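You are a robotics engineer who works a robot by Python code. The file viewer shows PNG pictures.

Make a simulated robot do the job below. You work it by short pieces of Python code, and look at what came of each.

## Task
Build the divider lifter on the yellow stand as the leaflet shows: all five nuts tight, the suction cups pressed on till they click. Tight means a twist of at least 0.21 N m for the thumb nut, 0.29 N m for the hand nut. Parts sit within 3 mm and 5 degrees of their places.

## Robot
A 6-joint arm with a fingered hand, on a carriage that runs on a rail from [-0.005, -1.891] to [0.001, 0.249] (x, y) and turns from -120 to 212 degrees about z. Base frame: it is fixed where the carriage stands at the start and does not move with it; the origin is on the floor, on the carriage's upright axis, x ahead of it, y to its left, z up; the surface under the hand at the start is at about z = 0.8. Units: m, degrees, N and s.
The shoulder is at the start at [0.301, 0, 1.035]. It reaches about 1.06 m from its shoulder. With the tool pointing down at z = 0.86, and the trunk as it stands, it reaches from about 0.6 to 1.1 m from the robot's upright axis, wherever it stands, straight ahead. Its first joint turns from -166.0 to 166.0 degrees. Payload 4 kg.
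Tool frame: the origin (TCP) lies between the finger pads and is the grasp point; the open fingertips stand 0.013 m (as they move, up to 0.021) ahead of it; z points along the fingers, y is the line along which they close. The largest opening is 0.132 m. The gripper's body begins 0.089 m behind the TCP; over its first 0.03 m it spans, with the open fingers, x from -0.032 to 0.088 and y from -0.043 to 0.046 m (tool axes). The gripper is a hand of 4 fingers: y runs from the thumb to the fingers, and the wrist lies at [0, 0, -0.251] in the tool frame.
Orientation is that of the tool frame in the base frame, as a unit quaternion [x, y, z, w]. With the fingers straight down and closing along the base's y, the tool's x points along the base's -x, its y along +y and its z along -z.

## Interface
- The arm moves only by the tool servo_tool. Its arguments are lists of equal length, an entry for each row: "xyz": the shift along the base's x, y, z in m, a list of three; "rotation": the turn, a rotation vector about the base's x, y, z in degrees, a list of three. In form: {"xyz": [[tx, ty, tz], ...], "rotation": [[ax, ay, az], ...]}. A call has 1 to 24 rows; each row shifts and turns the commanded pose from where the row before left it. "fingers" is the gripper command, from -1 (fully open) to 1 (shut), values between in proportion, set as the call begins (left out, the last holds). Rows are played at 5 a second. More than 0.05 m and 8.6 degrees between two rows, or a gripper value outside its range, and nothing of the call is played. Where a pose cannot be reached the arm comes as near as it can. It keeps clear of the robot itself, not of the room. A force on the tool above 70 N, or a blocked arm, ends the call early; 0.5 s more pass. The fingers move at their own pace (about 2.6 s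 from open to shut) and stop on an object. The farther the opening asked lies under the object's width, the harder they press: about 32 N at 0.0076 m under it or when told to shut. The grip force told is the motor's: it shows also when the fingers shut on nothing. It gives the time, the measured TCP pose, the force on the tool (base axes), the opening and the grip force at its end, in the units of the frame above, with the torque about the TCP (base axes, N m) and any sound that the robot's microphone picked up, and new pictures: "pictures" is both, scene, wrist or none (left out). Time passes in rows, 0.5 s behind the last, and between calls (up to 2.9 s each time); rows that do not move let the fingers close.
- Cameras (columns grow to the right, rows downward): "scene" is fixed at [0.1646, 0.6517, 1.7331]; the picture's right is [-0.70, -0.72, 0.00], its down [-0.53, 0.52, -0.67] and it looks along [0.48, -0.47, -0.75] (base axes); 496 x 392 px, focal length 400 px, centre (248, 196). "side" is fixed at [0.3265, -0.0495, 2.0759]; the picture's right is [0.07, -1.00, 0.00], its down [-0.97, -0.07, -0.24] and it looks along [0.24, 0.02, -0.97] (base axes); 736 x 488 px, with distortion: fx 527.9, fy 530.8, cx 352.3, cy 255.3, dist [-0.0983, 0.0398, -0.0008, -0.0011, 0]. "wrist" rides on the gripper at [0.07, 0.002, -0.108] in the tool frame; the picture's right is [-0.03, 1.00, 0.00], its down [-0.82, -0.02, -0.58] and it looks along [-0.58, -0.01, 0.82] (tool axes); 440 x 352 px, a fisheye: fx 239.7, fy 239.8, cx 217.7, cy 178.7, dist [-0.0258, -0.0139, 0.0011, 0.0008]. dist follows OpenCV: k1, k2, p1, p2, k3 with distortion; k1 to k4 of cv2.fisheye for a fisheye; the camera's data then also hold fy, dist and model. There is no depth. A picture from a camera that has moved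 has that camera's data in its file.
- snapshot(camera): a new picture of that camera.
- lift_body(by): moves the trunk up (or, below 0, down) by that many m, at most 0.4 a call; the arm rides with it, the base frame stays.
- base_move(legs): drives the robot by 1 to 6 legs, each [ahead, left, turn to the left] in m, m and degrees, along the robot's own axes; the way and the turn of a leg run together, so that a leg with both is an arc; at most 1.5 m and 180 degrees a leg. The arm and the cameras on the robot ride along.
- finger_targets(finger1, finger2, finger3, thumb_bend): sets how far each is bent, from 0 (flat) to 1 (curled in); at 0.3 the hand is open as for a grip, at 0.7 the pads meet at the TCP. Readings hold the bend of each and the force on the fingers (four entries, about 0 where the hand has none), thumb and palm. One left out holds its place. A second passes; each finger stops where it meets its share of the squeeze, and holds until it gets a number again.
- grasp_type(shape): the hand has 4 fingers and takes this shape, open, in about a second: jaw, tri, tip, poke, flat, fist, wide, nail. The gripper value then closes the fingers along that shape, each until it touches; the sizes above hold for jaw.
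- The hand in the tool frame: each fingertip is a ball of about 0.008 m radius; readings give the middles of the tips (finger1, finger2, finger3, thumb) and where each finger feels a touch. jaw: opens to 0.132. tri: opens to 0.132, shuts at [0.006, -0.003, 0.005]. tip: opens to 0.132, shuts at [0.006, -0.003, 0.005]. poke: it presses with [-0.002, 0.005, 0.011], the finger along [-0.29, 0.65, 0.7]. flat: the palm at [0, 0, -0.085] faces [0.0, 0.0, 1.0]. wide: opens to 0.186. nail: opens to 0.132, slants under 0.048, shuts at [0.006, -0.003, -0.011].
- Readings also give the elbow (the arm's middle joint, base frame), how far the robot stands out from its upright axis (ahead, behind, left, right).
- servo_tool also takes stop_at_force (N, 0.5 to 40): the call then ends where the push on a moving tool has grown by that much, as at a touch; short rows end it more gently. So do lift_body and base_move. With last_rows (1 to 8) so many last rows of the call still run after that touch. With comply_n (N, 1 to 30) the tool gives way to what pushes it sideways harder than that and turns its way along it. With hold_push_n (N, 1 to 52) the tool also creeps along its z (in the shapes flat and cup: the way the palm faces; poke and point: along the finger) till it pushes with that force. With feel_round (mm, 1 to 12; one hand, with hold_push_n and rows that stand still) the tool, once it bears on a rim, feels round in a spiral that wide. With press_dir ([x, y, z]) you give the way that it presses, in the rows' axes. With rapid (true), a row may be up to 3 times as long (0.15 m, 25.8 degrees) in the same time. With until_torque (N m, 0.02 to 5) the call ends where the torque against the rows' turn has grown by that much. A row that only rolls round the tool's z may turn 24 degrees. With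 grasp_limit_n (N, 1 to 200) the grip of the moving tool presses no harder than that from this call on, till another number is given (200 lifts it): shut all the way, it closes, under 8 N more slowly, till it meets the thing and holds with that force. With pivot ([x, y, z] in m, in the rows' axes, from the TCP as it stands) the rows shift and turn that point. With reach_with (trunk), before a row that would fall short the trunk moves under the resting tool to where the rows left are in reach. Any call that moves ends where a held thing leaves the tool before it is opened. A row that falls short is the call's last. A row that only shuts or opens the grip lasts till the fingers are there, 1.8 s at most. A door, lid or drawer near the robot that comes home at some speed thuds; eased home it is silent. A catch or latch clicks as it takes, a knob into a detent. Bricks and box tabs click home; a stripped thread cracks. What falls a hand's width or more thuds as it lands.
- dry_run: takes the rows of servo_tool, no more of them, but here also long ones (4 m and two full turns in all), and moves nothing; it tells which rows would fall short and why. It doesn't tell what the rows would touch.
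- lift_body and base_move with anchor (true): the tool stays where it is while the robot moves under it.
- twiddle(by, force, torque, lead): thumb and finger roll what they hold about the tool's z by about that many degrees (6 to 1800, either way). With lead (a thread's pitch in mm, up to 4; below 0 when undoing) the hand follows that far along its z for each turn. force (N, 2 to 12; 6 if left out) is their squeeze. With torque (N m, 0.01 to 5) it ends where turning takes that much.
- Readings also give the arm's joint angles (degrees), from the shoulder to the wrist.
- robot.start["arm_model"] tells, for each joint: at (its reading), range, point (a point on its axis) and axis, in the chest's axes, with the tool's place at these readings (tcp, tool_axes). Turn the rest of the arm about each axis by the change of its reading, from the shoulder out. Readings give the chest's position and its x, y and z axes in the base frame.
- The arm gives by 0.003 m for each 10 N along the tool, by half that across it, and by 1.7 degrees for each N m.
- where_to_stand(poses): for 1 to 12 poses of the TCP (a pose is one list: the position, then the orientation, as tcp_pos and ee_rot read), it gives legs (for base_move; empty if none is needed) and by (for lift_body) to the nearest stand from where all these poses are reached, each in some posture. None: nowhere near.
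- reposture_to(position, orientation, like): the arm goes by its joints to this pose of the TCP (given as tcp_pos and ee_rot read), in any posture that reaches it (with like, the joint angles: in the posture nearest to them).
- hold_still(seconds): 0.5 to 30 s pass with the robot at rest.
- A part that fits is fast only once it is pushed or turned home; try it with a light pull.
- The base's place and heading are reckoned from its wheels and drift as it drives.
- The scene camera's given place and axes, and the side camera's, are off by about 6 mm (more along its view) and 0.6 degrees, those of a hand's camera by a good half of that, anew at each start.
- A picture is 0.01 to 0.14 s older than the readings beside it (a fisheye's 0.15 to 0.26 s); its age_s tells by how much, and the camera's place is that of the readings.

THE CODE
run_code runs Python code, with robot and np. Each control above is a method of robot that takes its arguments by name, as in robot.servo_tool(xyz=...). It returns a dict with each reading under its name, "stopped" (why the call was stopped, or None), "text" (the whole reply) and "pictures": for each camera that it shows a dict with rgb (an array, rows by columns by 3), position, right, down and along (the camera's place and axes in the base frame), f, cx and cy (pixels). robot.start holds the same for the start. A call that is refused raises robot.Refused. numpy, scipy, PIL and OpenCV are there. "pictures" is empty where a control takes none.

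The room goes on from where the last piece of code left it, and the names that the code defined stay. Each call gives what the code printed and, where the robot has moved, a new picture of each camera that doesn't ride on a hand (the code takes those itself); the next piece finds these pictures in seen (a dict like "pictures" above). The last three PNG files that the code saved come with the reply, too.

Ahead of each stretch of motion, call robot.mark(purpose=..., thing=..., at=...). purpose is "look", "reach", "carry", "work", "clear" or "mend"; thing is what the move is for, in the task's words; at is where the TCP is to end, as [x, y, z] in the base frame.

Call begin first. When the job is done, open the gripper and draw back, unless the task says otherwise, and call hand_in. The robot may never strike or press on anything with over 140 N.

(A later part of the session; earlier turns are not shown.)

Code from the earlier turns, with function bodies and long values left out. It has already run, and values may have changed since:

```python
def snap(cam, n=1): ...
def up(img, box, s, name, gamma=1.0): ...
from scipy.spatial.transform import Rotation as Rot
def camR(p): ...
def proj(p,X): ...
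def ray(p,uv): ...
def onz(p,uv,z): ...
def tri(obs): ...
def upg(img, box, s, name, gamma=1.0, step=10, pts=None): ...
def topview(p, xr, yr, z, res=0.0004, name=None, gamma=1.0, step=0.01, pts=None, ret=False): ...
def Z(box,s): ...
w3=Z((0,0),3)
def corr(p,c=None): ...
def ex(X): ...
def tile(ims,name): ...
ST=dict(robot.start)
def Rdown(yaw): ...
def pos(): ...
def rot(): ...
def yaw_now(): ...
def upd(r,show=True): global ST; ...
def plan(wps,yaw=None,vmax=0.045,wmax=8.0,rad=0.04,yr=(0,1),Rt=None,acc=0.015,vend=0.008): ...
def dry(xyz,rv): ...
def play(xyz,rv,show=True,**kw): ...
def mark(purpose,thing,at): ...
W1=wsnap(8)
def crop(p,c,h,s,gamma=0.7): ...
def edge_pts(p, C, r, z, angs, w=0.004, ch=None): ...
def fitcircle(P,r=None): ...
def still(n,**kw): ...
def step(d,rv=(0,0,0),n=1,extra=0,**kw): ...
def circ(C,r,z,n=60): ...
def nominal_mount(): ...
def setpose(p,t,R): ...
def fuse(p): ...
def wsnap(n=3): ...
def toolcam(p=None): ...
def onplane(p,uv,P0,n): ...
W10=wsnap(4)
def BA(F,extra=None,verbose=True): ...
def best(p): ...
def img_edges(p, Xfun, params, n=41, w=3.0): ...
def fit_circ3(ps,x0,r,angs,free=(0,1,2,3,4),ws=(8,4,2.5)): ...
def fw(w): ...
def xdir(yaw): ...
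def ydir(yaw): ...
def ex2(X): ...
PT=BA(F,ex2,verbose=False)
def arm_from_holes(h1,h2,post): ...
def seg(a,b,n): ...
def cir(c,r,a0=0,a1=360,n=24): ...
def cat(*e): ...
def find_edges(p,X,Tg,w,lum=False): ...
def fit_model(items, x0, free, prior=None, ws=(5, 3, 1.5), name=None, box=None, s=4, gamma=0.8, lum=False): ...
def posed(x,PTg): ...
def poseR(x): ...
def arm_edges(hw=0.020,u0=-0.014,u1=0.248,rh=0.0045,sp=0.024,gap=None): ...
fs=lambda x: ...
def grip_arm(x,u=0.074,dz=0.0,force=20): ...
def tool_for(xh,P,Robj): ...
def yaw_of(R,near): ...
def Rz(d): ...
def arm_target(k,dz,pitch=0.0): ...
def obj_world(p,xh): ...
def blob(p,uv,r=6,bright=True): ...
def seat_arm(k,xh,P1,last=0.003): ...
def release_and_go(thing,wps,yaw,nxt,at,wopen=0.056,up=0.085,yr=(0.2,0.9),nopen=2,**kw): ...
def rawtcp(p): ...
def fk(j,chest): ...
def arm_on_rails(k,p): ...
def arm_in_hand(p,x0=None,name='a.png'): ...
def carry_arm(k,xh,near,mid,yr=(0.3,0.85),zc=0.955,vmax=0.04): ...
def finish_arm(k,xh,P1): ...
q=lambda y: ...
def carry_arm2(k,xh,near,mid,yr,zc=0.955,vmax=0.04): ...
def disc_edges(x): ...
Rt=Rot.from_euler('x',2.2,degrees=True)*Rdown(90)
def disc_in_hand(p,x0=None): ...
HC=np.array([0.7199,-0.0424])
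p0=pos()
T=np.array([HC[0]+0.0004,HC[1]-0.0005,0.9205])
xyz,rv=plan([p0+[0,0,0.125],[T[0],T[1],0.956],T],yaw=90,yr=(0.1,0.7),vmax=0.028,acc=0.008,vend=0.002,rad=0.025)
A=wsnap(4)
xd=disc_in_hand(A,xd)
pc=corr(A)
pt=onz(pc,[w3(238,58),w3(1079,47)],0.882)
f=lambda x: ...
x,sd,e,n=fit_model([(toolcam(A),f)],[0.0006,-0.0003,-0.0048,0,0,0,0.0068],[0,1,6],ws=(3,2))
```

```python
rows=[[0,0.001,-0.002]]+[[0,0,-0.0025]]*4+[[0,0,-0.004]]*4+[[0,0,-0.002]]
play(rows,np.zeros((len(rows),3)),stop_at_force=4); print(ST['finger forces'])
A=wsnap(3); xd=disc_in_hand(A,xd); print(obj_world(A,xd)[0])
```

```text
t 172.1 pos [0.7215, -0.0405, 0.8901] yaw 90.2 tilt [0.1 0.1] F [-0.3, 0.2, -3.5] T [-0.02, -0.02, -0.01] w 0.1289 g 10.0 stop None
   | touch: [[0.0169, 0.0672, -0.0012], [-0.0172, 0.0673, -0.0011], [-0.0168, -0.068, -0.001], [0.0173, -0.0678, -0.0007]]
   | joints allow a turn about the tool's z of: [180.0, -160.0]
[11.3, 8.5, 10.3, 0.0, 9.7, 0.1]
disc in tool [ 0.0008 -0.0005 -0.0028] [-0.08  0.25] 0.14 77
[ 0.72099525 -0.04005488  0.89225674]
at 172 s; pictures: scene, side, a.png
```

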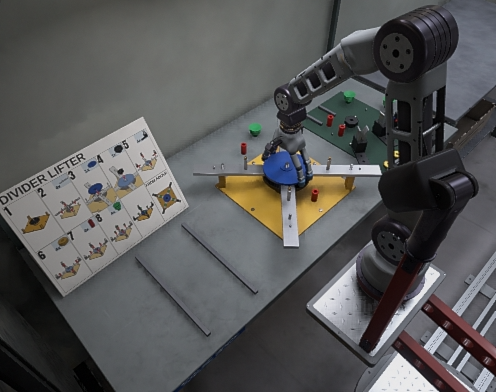

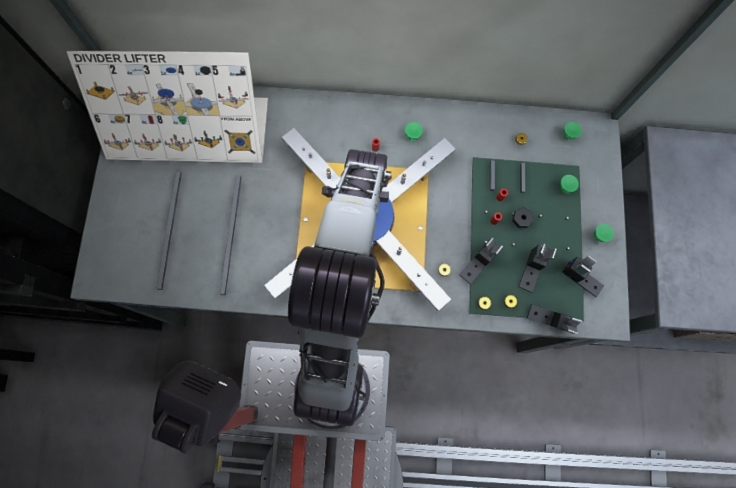

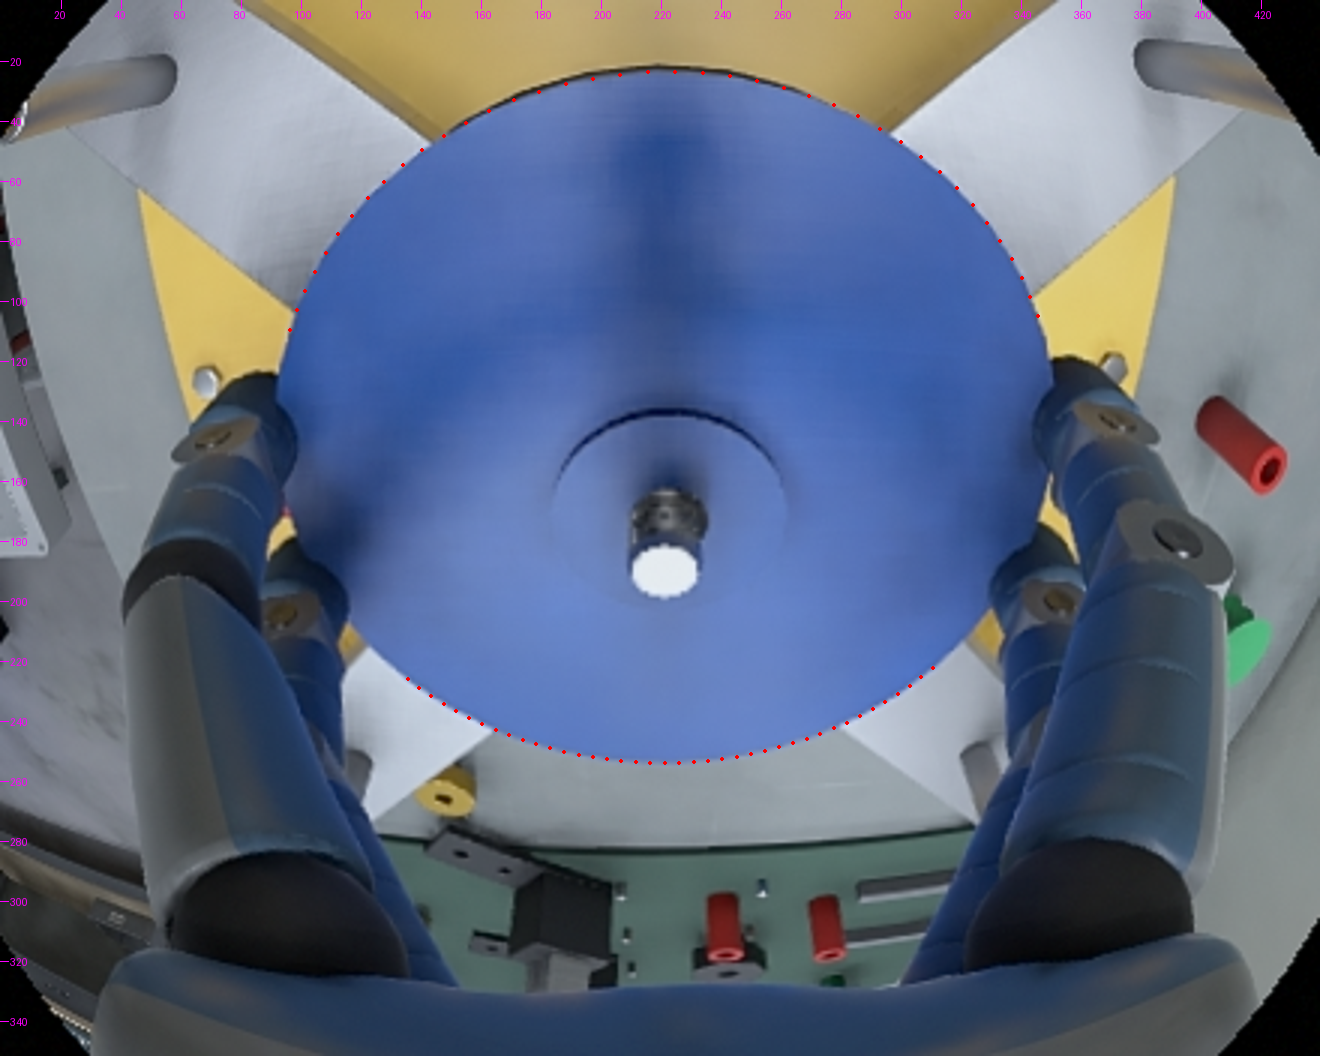

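```python
step((-0.0004,-0.0003,-0.0015),n=1,extra=4,hold_push_n=5)
A=wsnap(3); xd=disc_in_hand(A,xd,); print(obj_world(A,xd)[0]); W17=A
print('stud top',onz(corr(A),blob(A,(221.5,192),14),0.9095))
mark('clear','blue disc',pos()+[0,0,0.08]); still(2,fingers=-0.62); print(ST['finger forces'])
HN=PT['hn'].copy(); mark('reach','hand nut',HN+[0,0,-0.003]); p0=pos()
xyz,rv=plan([p0+[0,0,0.085],(0.755,-0.40,0.97),(HN[0],HN[1],0.94)],yaw=90,rad=0.03,vend=0.004); print(dry(xyz,rv)['text'].split('\n')[0]); play(xyz,rv)
upd(robot.grasp_type(shape='jaw'))
A=wsnap(4); upg(A['rgb'],(0,0,440,352),3,'a.png',0.7,step=20); W18=A
```

```text
t 173.3 pos [0.7209, -0.0421, 0.8882] yaw 90.2 tilt [0.1 0.1] F [0.5, -0.9, 1.9] T [0.03, 0.06, -0.01] w 0.1279 g 10.0 stop None
   | mean force: [0.8, -0.07, 2.71]
   | touch: [[0.0179, 0.0665, 0.0008], [-0.0171, 0.0667, -0.0001], [-0.0183, -0.0676, -0.001], [0.0163, -0.0678, -0.0014]]
   | joints allow a turn about the tool's z of: [180.0, -160.0]
disc in tool [ 0.0012 -0.0004 -0.003 ] [-0.66  0.29] 0.17 75
[ 0.72075208 -0.04005482  0.89149281]
stud top [ 0.71979484 -0.04145547  0.9095    ]
t 175.9 pos [0.7208, -0.0416, 0.8892] yaw 90.2 tilt [0.1 0.1] F [0.2, 0.8, -0.2] T [0.03, 0.0, 0.0] w 0.1502 g 0.1 stop None
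   | mean force: [0.07, 0.04, -0.14]
   | joints allow a turn about the tool's z of: [180.0, -160.0]
[0.0, 0.0, 0.0, 0.0, 0.1, 0.0]
every row is in reach
t 179.1 pos [0.759, -0.4424, 0.9377] yaw 90.2 tilt [0.2 0.2] F [-0.1, 0.8, 0.8] T [-0.04, 0.0, 0.0] w 0.1502 g 0.1 stop None
   | joints allow a turn about the tool's z of: [210.0, -120.0]
t 180.0 pos [0.7594, -0.442, 0.938] yaw 90.2 tilt [0.1 0.1] F [0.2, 0.3, -0.1] T [-0.04, -0.03, -0.01] w 0.1315 g 0.1 stop None
at 180 s; pictures: scene, side, a.png
```

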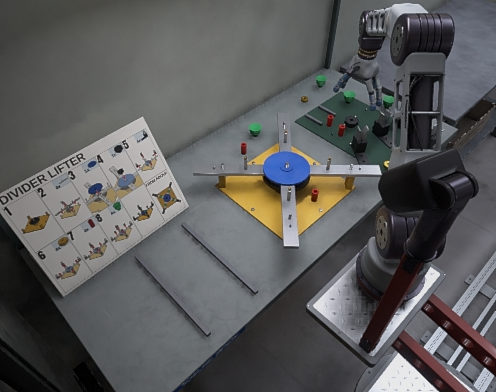

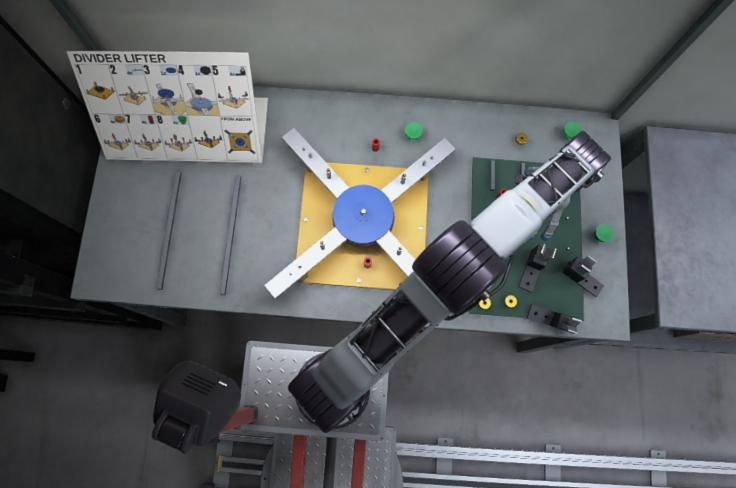

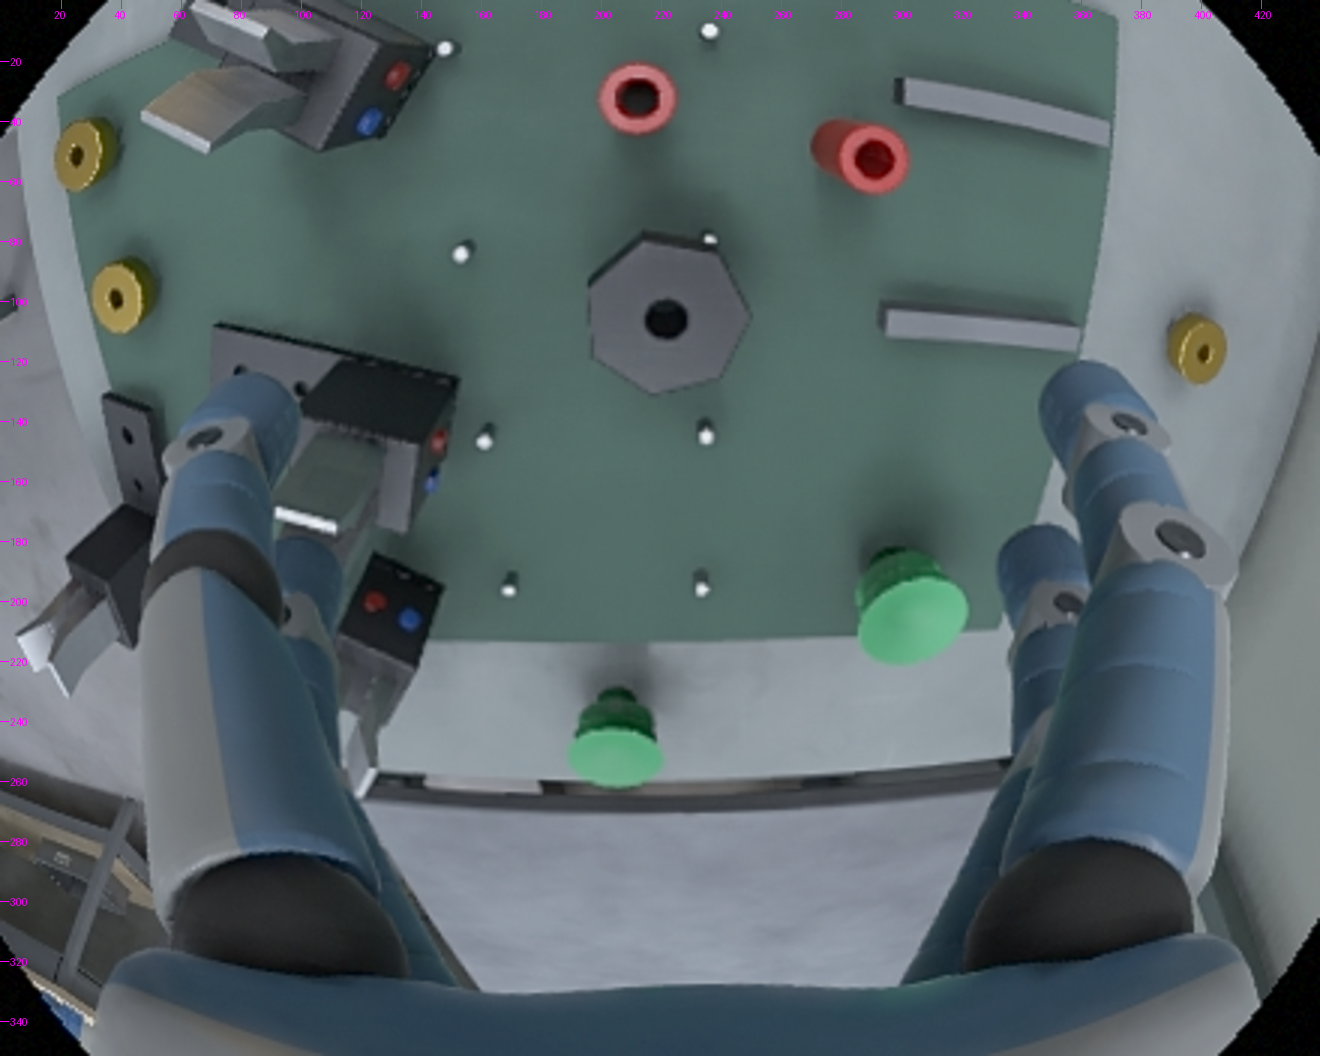

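```python
def ngon(r,n,z=0,m=6,faces=None):
    V=[np.array([r*np.cos(2*np.pi*i/n),r*np.sin(2*np.pi*i/n),z]) for i in range(n+1)]
    return cat(*[seg(V[i]*0.88+V[i+1]*0.12,V[i]*0.12+V[i+1]*0.88,m) for i in (range(n) if faces is None else faces)])
f=lambda x: posed(x,cat(ngon(x[6],7),cir((0,0,0),x[7],0,360,20)))
V=onz(corr(W18),[w3(*q) for q in [(752,315),(717,250),(645,243),(590,287),(592,354),(653,394),(722,378)]],0.8346); c=V.mean(0)
print(c,np.linalg.norm(V-c,axis=1),np.degrees(np.arctan2((V-c)[:,1],(V-c)[:,0])))
XH,sd,e,n=fit_model([(corr(W18),f)],[*c,np.radians(0),0,0,0.025,0.006],[0,1,3,6,7],ws=(2,1.5),name='a.png',box=(180,60,260,150),s=8); print(XH,np.degrees(XH[3]),e)
p=best(W10)
pts=[proj(p,posed(XH,ngon(XH[6],7,z=z,m=3))[0]) for z in (0,-0.016)]+[proj(p,circ(XH[:2],0.012,0.8065,16))]
upg(W10['rgb'],(195,262,262,312),16,'b.png',0.45,pts=np.concatenate(pts))
p=best(W1)
pts=[proj(p,posed(XH,ngon(XH[6],7,z=z,m=3))[0]) for z in (0,-0.016)]+[proj(p,circ(XH[:2],0.012,0.8065,16))]
upg(W1['rgb'],(120,248,175,298),16,'c.png',0.45,pts=np.concatenate(pts))
```

```text
[ 0.76025811 -0.44213537  0.8346    ] [0.02553248 0.02589335 0.02444079 0.02505945 0.02583068 0.02575041 0.02615352] [   2.16758608   55.50083815  104.61644134  155.16018448 -154.37069246 -100.7849298   -49.92795878]
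[ 0.759907   -0.44246697  0.8346      0.02424959  0.          0.          0.0250418   0.0065508 ] 1.3893993435916885 0.13466126975590387
at 180 s; pictures: a.png, b.png, c.png
```

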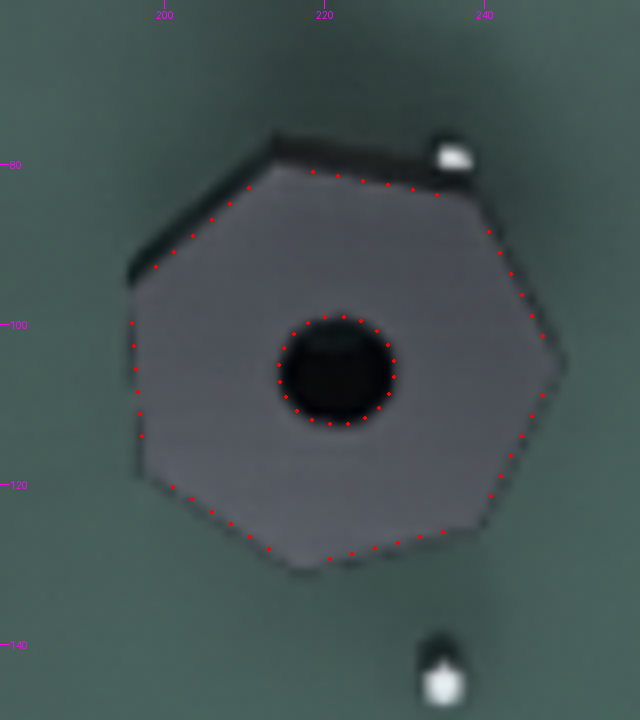

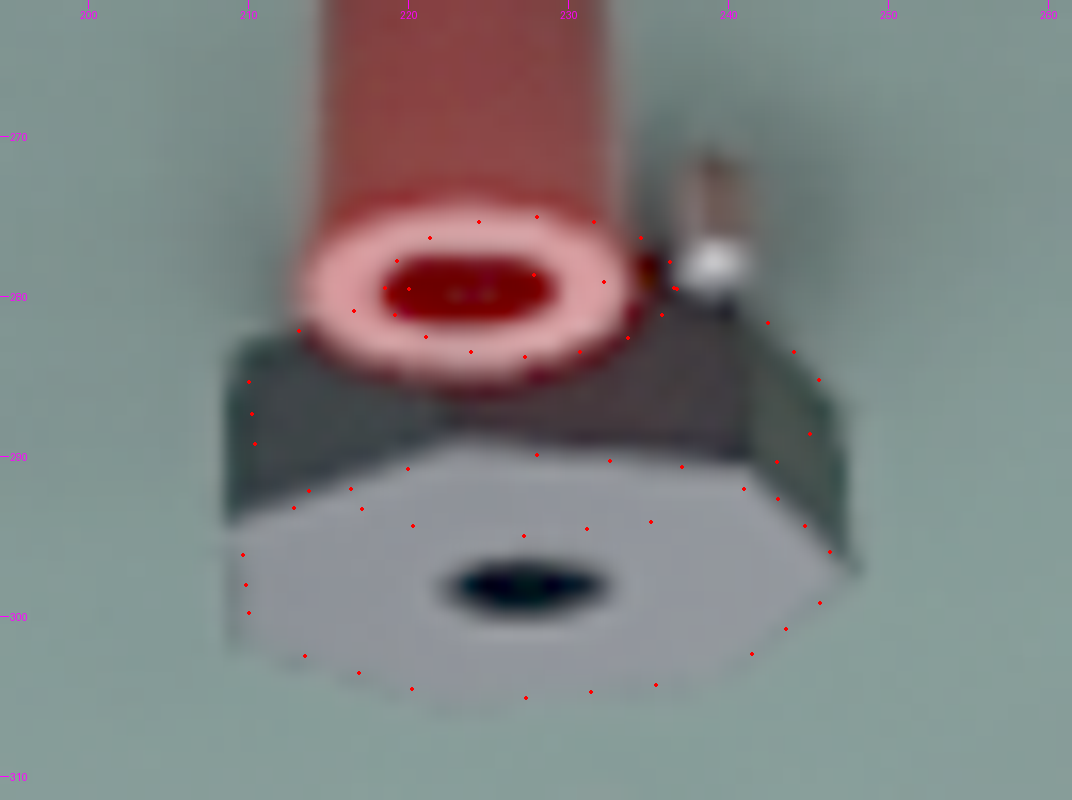

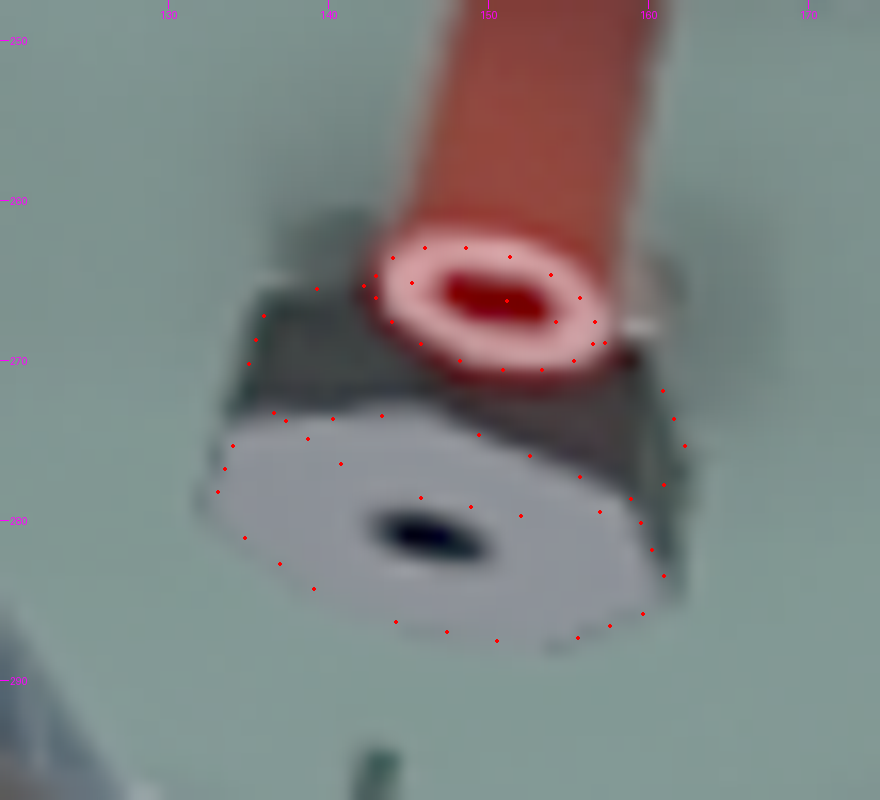

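```python
T=np.array([XH[0]+0.0003,XH[1],0.8322])
xyz,rv=plan([T+[0,0,0.05],T],yaw=91.4,yr=(0,0.5),vmax=0.014,vend=0.003); 
play(xyz,rv,fingers=fw(0.052)); print(ST['finger forces'])
still(5,fingers=1,grasp_limit_n=14); print(ST['fingertips'],ST['finger forces'])
def hn_in_hand(p,x0=None,name='a.png'):
    f=lambda x: posed(x,cat(ngon(x[6],7,faces=[1,2,3,4,5]),cir((0,0,0),x[7],0,360,24)))
    f=lambda x: posed(x,cat(ngon(x[6],7),cir((0,0,0),x[7],0,360,24)))
    x,sd,e,n=fit_model([(toolcam(p),f)],[0,0,-0.0025,np.pi/2,0,0,0.0255,0.0065] if x0 is None else x0,[0,1,2,3,4,5,7],ws=(6,3,1.5),name=name,box=(140,90,310,240),s=6,gamma=0.55,prior=lambda z:[z[4]/0.02,z[5]/0.02])
    print('hand nut in tool',np.round(x[:3],4),np.round(np.degrees(x[3:6]),2),x[6:],round(e,2),n); return x
A=wsnap(3); xn=hn_in_hand(A)
```

```text
t 182.3 pos [0.7598, -0.4418, 0.831] yaw 91.3 tilt [0.1 0.1] F [-0.8, -0.9, 0.3] T [-0.01, -0.01, 0.02] w 0.0507 g 0.0 stop None
   | joints allow a turn about the tool's z of: [210.0, -120.0]
[0.0, 0.0, 0.1, 0.1, 0.0, 0.1]
t 184.0 pos [0.7597, -0.4418, 0.8311] yaw 91.3 tilt [0.1 0.1] F [0.1, -0.2, -0.1] T [0.0, 0.0, 0.03] w 0.0309 g 9.7 stop None
   | mean force: [-0.07, -0.04, 0.04]
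   | touch: [[0.0155, 0.0206, 0.0071], [-0.0157, 0.0192, 0.0054], [-0.0148, -0.0205, 0.005], [0.0159, -0.0174, 0.005]]
   | joints allow a turn about the tool's z of: [210.0, -120.0]
[[0.0181, 0.0222, 0.0051], [-0.0183, 0.0234, 0.0047], [-0.0177, -0.0221, 0.0045], [0.0192, -0.0217, 0.0062]] [8.8, 11.3, 7.8, 0.1, 10.1, 0.0]
hand nut in tool [-0.0003  0.0003 -0.0027] [93.18 -0.48 -0.58] [0.0255     0.00676925] 0.13 65
at 184 s; pictures: scene, side, a.png
```

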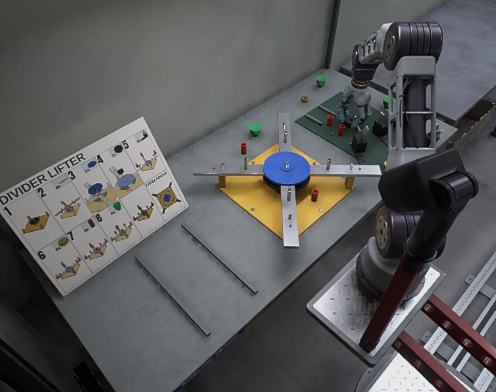

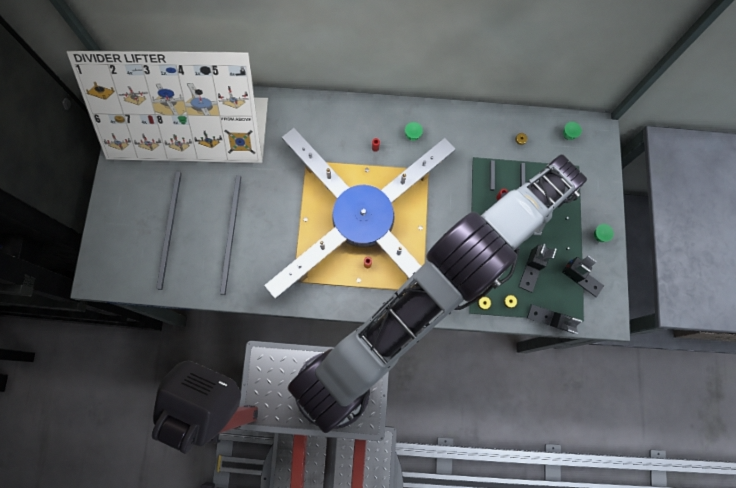

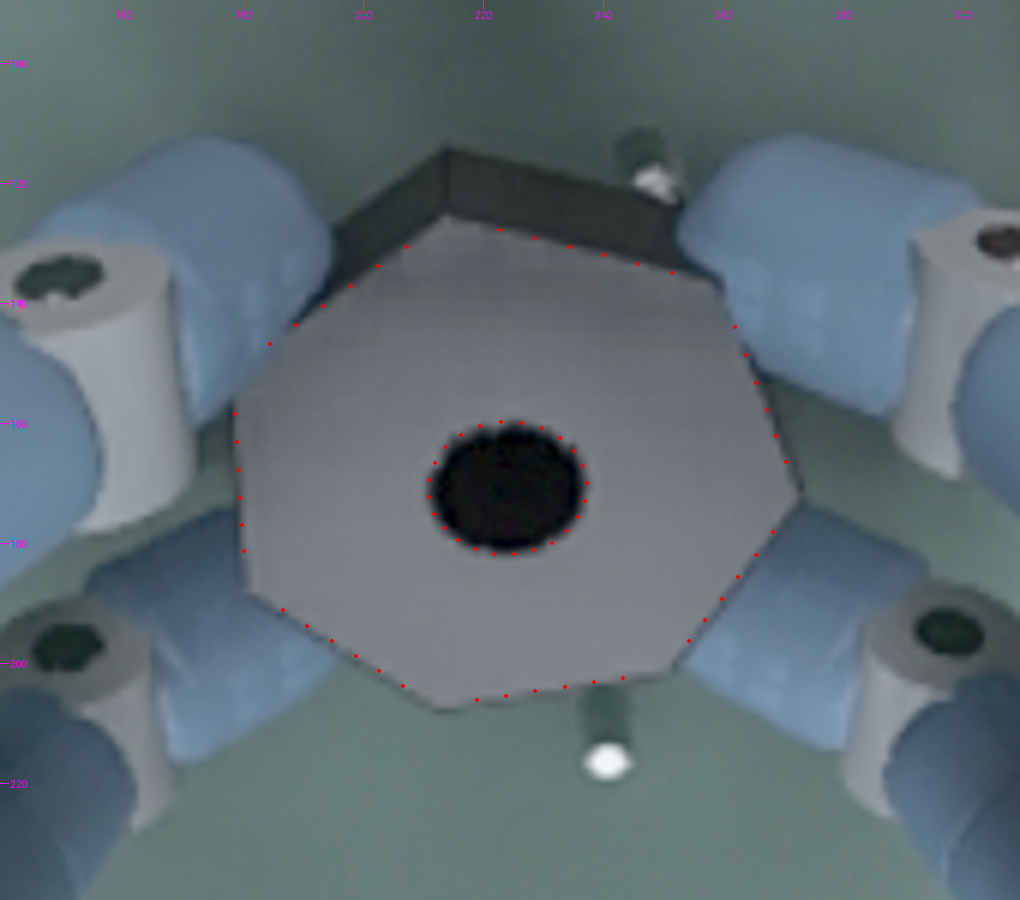

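```python
HC=np.array([0.7199,-0.0419])
mark('carry','hand nut',[*HC,0.93])
p0=pos(); T=np.array([*HC,0.939]); T[:2]-=(Rdown(250).as_matrix()@xn[:3])[:2]
xyz,rv=plan([p0+[0,0,0.14],[T[0],T[1],0.975],T],yaw=250,yr=(0.12,0.92),wmax=8.4,vend=0.003,rad=0.035); print(len(xyz),dry(xyz,rv)['text'].split('\n')[0])
play(xyz,rv); print(ST['finger forces'])
A=wsnap(4); xn=hn_in_hand(A,xn,name='b.png')
f=lambda x: posed(x,cir((0,0,0),x[6],0,360,120))
x,sd,e,n=fit_model([(corr(A),lambda x: posed(x,cat(cir((0,0,0),x[6],190,310,50),cir((0,0,0),x[6],45,95,20))))],[0.7205,-0.0415,0.8905,0,0,0,0.0708],[0,1],ws=(4,2),name='a.png',s=3); print('disc',x[:3],sd,e,n)
print('nut',obj_world(A,xn)[0])
```

```text
25 every row is in reach
t 187.1 pos [0.7431, -0.2665, 0.9737] yaw 176.2 tilt [ 0.3 -0. ] F [0.8, -0.5, -0.8] T [-0.01, 0.04, 0.03] w 0.0303 g 9.8 stop None
   | touch: [[0.0154, 0.019, 0.0053], [-0.015, 0.0186, 0.0046], [-0.0151, -0.0189, 0.0047], [0.0166, -0.0187, 0.0048]]
   | joints allow a turn about the tool's z of: [290.0, -50.0]
t 190.0 pos [0.7184, -0.0424, 0.9404] yaw 249.8 tilt [0.1 0.2] F [-0.4, -0.8, 0.1] T [0.02, -0.01, -0.02] w 0.0308 g 9.4 stop None
   | touch: [[0.0152, 0.0193, 0.0063], [-0.015, 0.0194, 0.003], [-0.0148, -0.0188, 0.005], [0.0157, -0.0183, 0.0047]]
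   | joints allow a turn about the tool's z of: [330.0, 0.0]
[8.1, 12.3, 8.9, 0.0, 12.6, 0.0]
hand nut in tool [ 0.0009  0.0002 -0.0049] [95.69 -0.97 -1.06] [0.0255     0.00659606] 0.3 65
disc [ 0.72005821 -0.04209644  0.8905    ] [0.00008266 0.00005085 0.         0.         0.         0.         0.        ] 0.24858332853000734 57
nut [ 0.71776067 -0.04183603  0.94581899]
at 190 s; pictures: scene, side, b.png, a.png
```

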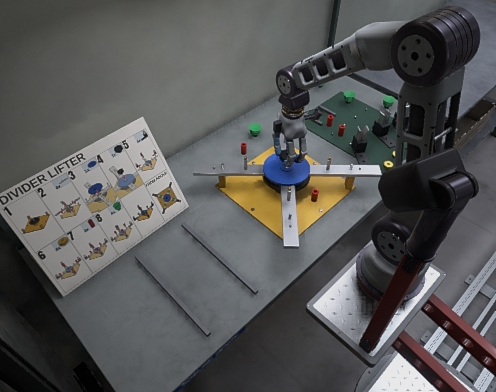

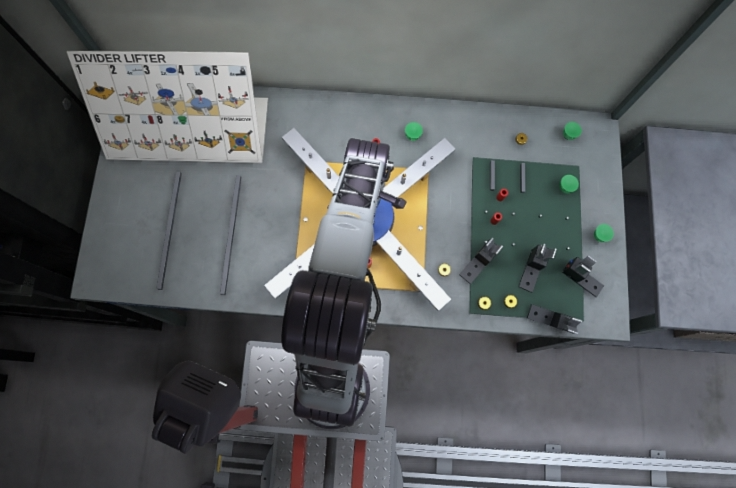

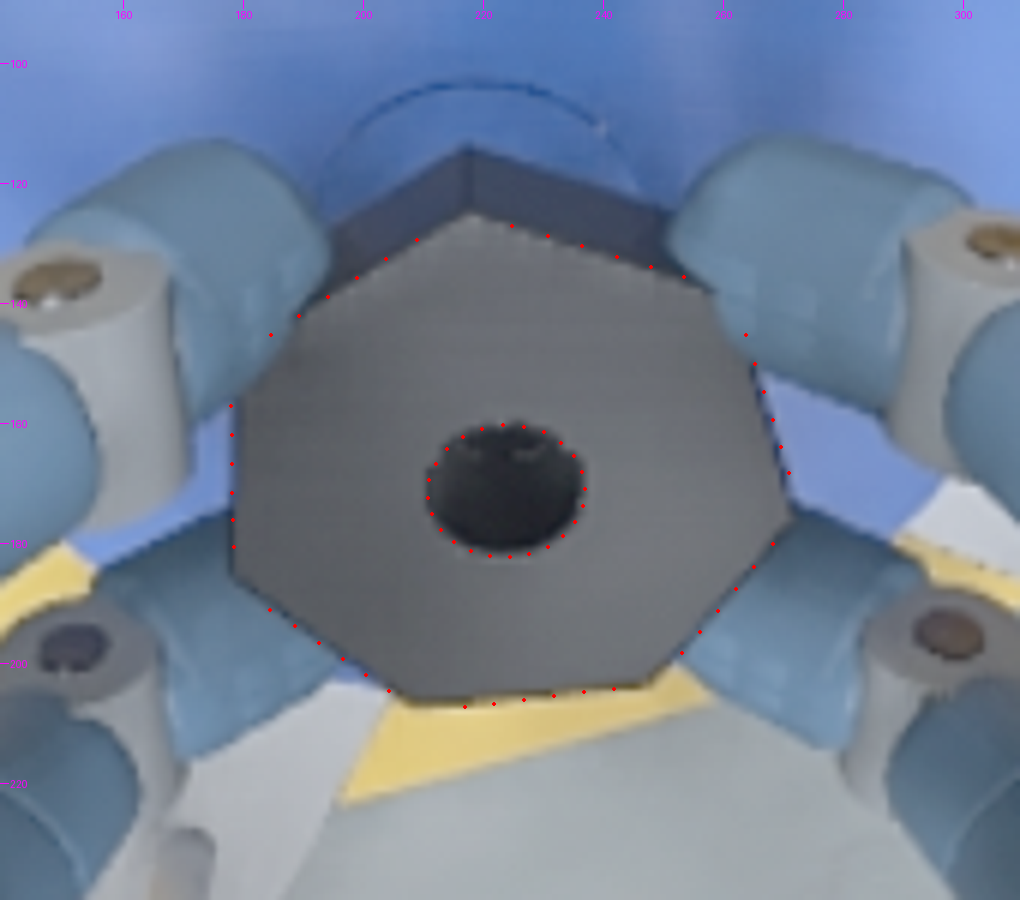

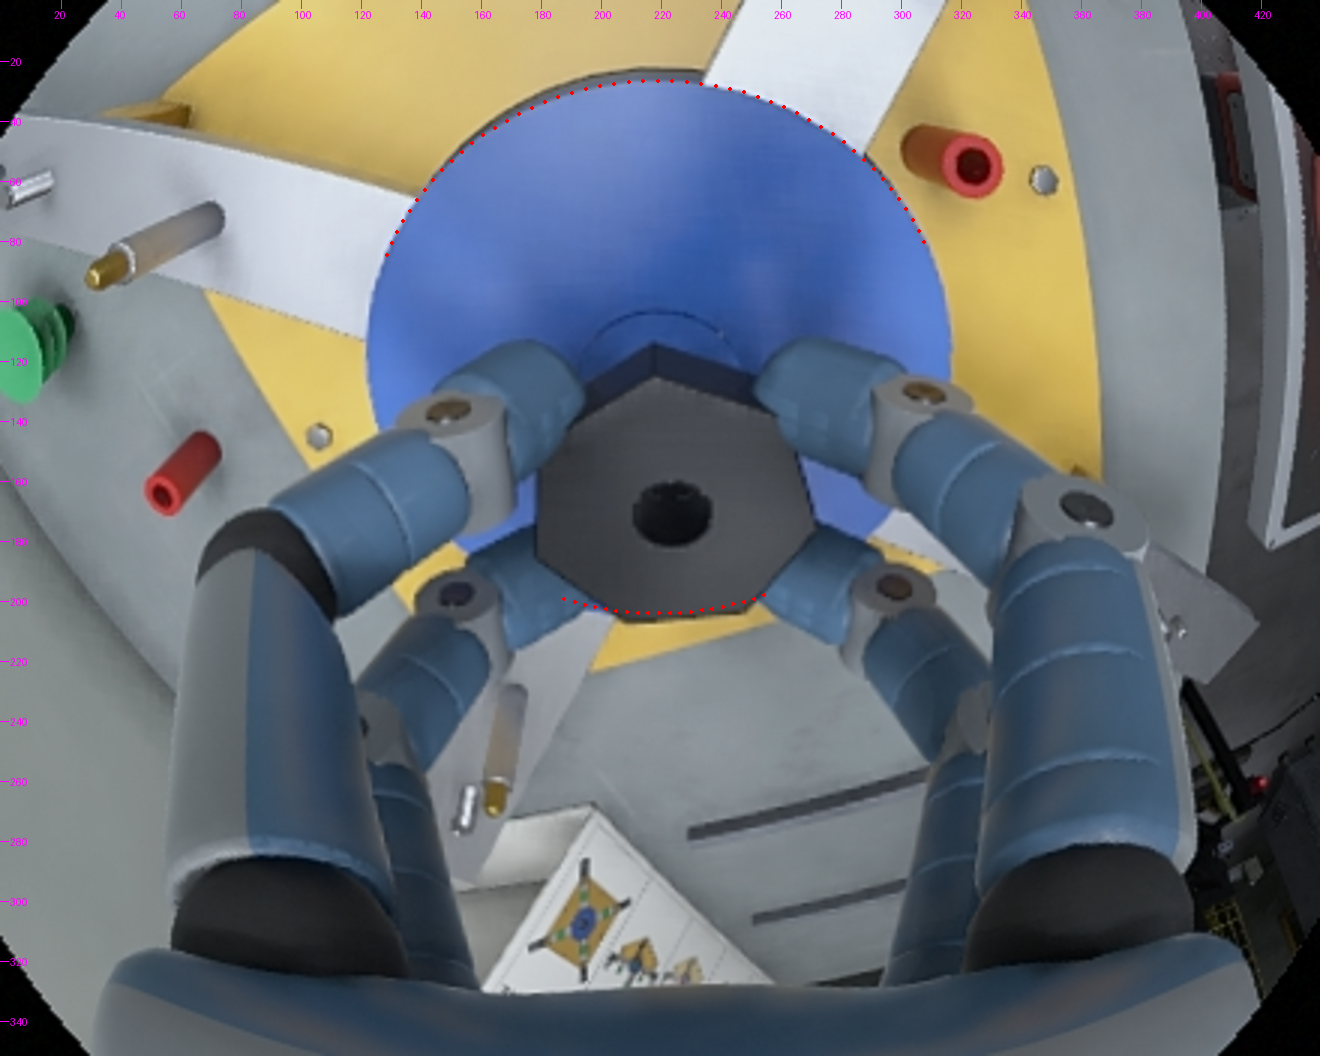

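```python
pc=corr(A)
pt=onz(pc,[w3(319,436),w3(1044,180)],PT['scr_n'][2]); print(pt,pt.mean(0))
print('sl1',onz(pc,w3(972,165),PT['sl1'][2]),PT['sl1'])
x,sd,e,n=fit_model([(pc,lambda x: posed(x,cat(cir((0,0,0),x[6],245,292,30),cir((0,0,0),x[6],203,206,3))))],[0.7195,-0.0425,0.870,0,0,0,0.075],[0,1],ws=(2,1.5),lum=True); print('hub',x[:3],sd,e,n)
x,sd,e,n=fit_model([(pc,lambda x: posed(x,cat(cir((0,0,0),x[6],160,340,90))))],[0.720,-0.042,0.8905,0,0,0,0.0708],[0,1,6],ws=(2,1.5)); print('disc',x,sd,e,n)
x,sd,e,n=fit_model([(corr(W17),lambda x: posed(x,cat(cir((0,0,0),x[6],30,150,60),cir((0,0,0),x[6],215,325,60))))],[0.720,-0.041,0.8905,0,0,0,0.0708],[0,1,6],ws=(3,1.5)); print('disc W17',x,sd,e,n)
pt=onz(corr(W17),[w3(207,383),w3(1113,368)],PT['scr_n'][2]); print(pt,pt.mean(0))
print('nut',A['tcp']+A['R']@[-0.0003,0.0001,0.025],A['tcp'])
upg(W17['rgb'],(0,0,440,352),3,'a.png',0.8,step=20)
```

```text
[[ 0.86354602 -0.04327332  0.81169092]
 [ 0.57568293 -0.04205537  0.81169092]] [ 0.71961448 -0.04266435  0.81169092]
sl1 [ 0.61719185 -0.06106793  0.84750596] [ 0.61671348 -0.06089664  0.84750596]
hub [ 0.71999979 -0.04160767  0.87      ] [0.00012179 0.00004571 0.         0.         0.         0.         0.        ] 0.09167275391966172 33
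disc [ 0.72032825 -0.04116711  0.8905      0.          0.          0.          0.07167888] [0.00004548 0.00008301 0.         0.         0.         0.         0.00006335] 0.10895220606843285 88
disc W17 [ 0.72070843 -0.0413451   0.8905      0.          0.          0.          0.07183333] [0.00003899 0.00003263 0.         0.         0.         0.         0.0000264 ] 0.12479845349193314 116
[[ 0.57788488 -0.04079667  0.81169092]
 [ 0.86172069 -0.04075674  0.81169092]] [ 0.71980278 -0.04077671  0.81169092]
nut [ 0.71830007 -0.04059826  0.91592953] [ 0.71823904 -0.04101656  0.94092795]
at 190 s; pictures: a.png
```

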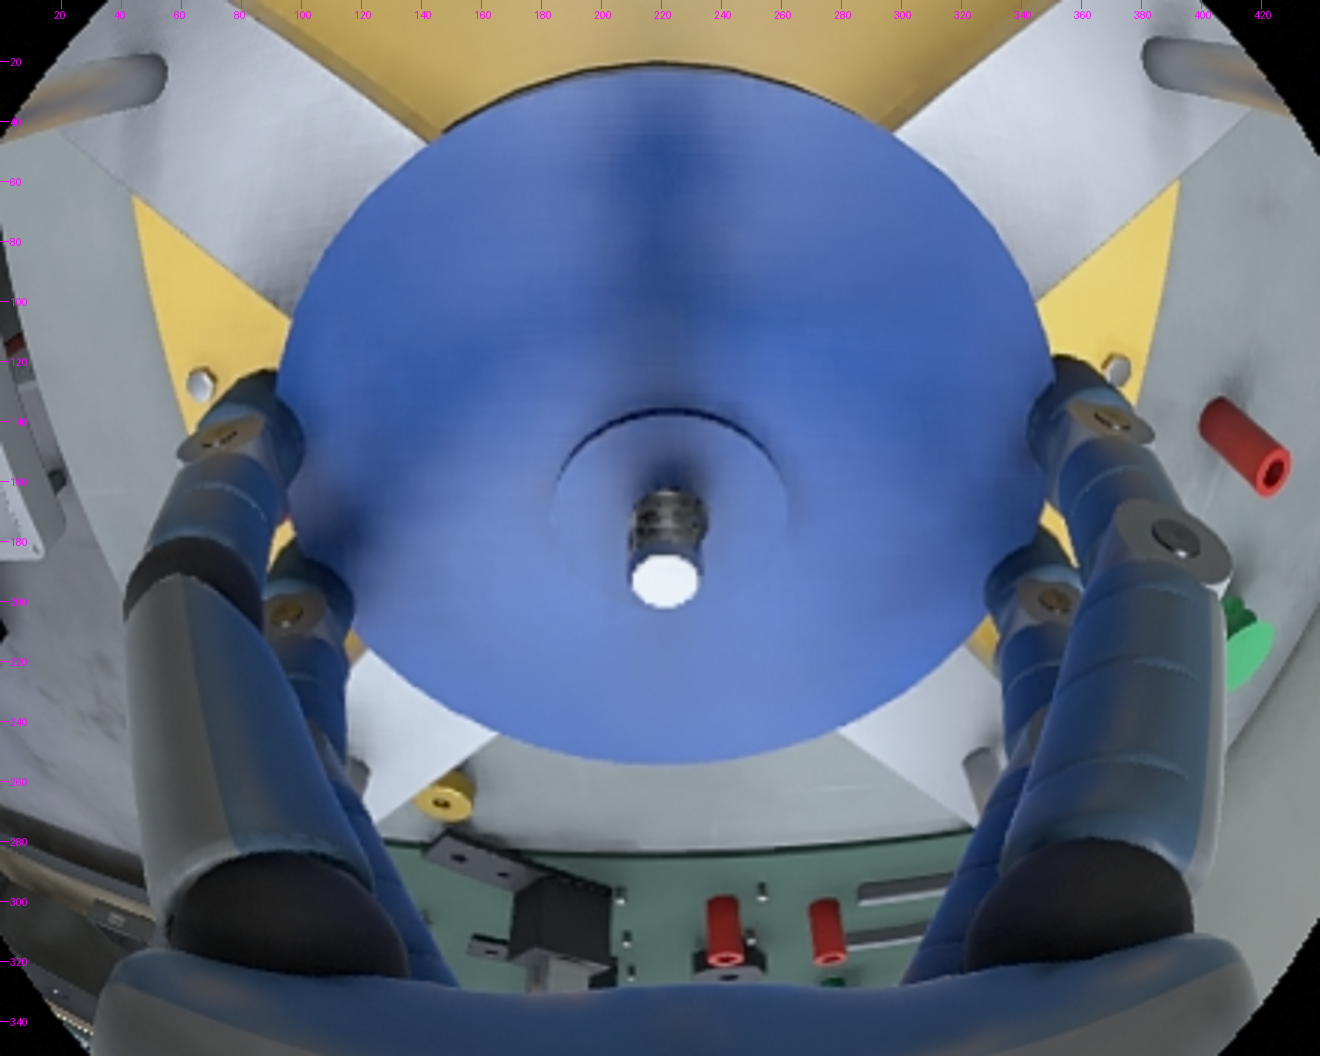

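```python
rows=[[0.0013,-0.001,-0.002]]+[[0,0,-0.0015]]*14
play(rows,np.zeros((len(rows),3)),stop_at_force=3); print(ST['finger forces'])
A=wsnap(3); xn=hn_in_hand(A,xn,name='b.png')
def disc_now(p,a0=None):
    yw=np.degrees(np.arctan2(p['R'][1,0],p['R'][0,0]))
    x,sd,e,n=fit_model([(corr(p),lambda x: posed(x,cat(cir((0,0,0),x[6],yw-85,yw+85,90))))],[0.7203,-0.0412,0.8905,0,0,0,0.0718],[0,1],ws=(5,2,1.5)); return x[:2]-[0.0007,0.0003]
print('stud',disc_now(A),'nut',A['tcp']+A['R']@[-0.0003,0.0001,0.025])
```

```text
t 191.8 pos [0.7209, -0.0419, 0.9332] yaw 249.8 tilt [0.1 0.2] F [0.0, 0.2, -0.4] T [0.01, -0.02, 0.0] w 0.0302 g 10.1 stop stopped in row 7: the force on the tool changed by as much as was asked; the commanded pose now lies on the row's line, as far along as the tool got
   | touch: [[0.0157, 0.018, 0.0064], [-0.0151, 0.0192, 0.0037], [-0.0149, -0.0191, 0.0049], [0.0147, -0.0189, 0.0048]]
   | joints allow a turn about the tool's z of: [330.0, 0.0]
   | stopped in row 7: the force on the tool changed by as much as was asked; the commanded pose now lies on the row's line, as far along as the tool got
[8.0, 12.4, 8.7, 0.0, 12.7, 0.0]
hand nut in tool [ 0.0008  0.0002 -0.0048] [96.37 -0.28 -0.54] [0.0255     0.00659248] 0.25 63
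stud [ 0.72065629 -0.04141292] nut [ 0.72132808 -0.04180051  0.90849155]
at 192 s; pictures: scene, side, b.png
```

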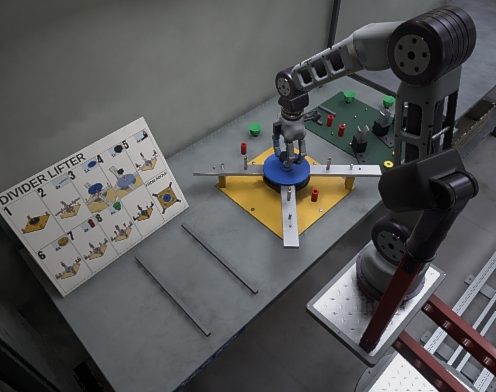

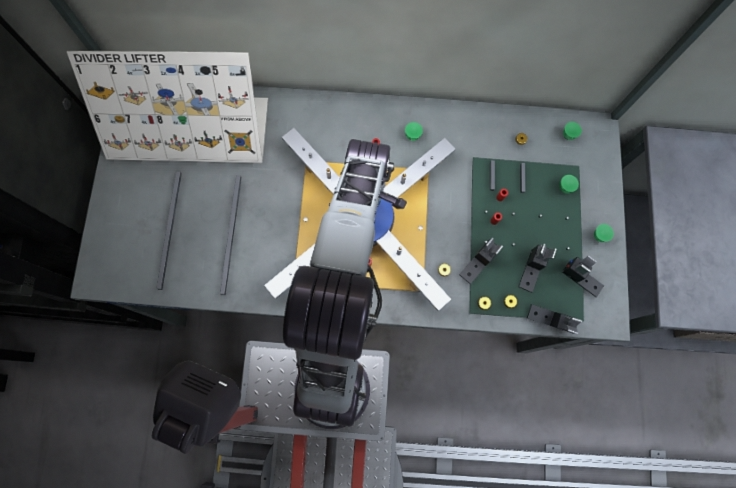

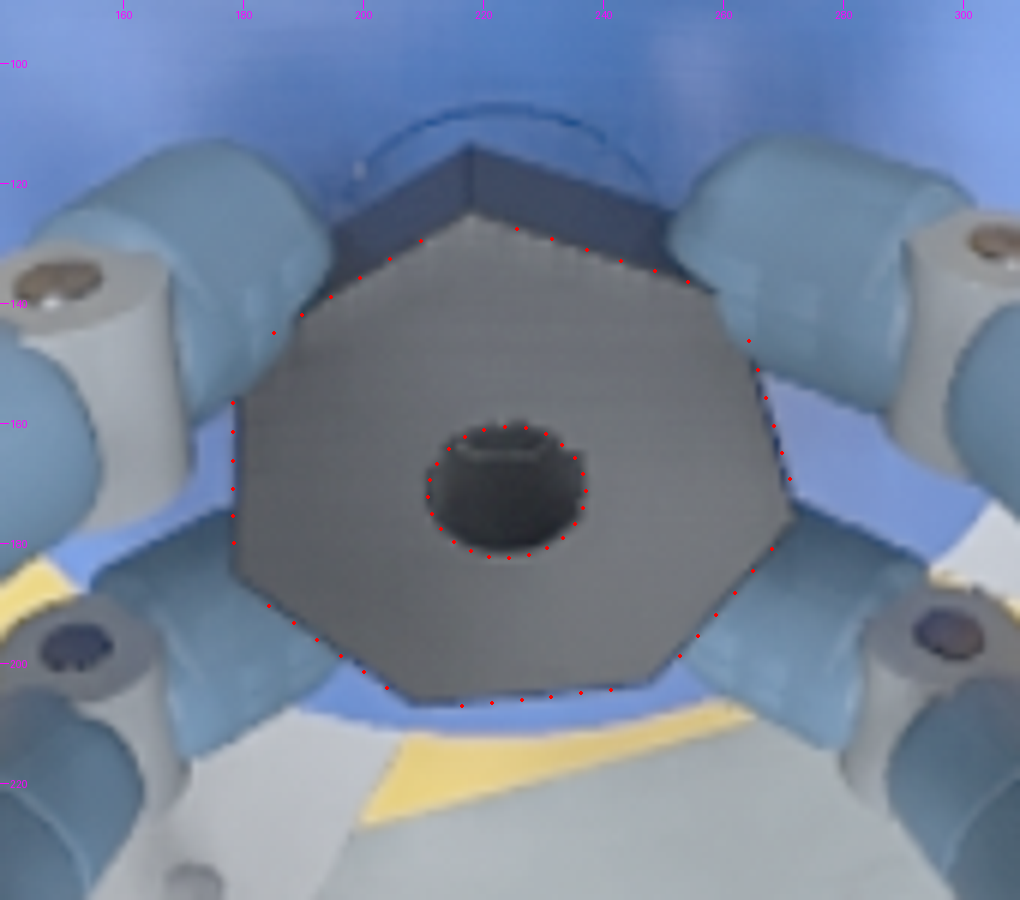

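```python
mark('work','hand nut',pos()-[0,0,0.015])
def roll(deg,per=22,first=None,extra=0,**kw):
    n=int(np.ceil(abs(deg)/per)); a=np.ones(n)
    if n>3: a=np.r_[0.5,a[1:],0.5]
    a=a/a.sum()*deg; 
    rv=[[0,0,v] for v in a]+[[0,0,0]]*extra; xyz=np.zeros((len(rv),3))
    if first is not None: rv=[[0,0,0]]+rv; xyz=np.r_[[first],xyz]
    return play(xyz,rv,**kw)
roll(-154.3,per=16,first=[-0.0006,0.0003,-0.0005],hold_push_n=5,until_torque=0.15); print(ST['finger forces'])
A=wsnap(3); xn=hn_in_hand(A,xn,name='b.png'); print('stud',disc_now(A),'nut',A['tcp']+A['R']@[-0.0003,0.0001,0.025])
```

```text
t 194.7 pos [0.7195, -0.0423, 0.9238] yaw 95.4 tilt [-0.2  0.1] F [0.0, -0.3, 2.3] T [0.0, 0.01, 0.04] w 0.0308 g 14.6 stop None
   | touch: [[0.0152, 0.0192, 0.0053], [-0.0152, 0.0194, 0.0041], [-0.0164, -0.0191, 0.0057], [0.0152, -0.0184, 0.0053]]
   | joints allow a turn about the tool's z of: [180.0, -160.0]
[12.8, 16.6, 14.0, 0.1, 17.5, 0.0]
hand nut in tool [ 0.0006 -0.     -0.0053] [94.53 -0.85 -0.26] [0.0255     0.00669169] 0.27 65
stud [ 0.72030511 -0.0421933 ] nut [ 0.72043696 -0.04278992  0.89927006]
at 195 s; pictures: scene, side, b.png
```

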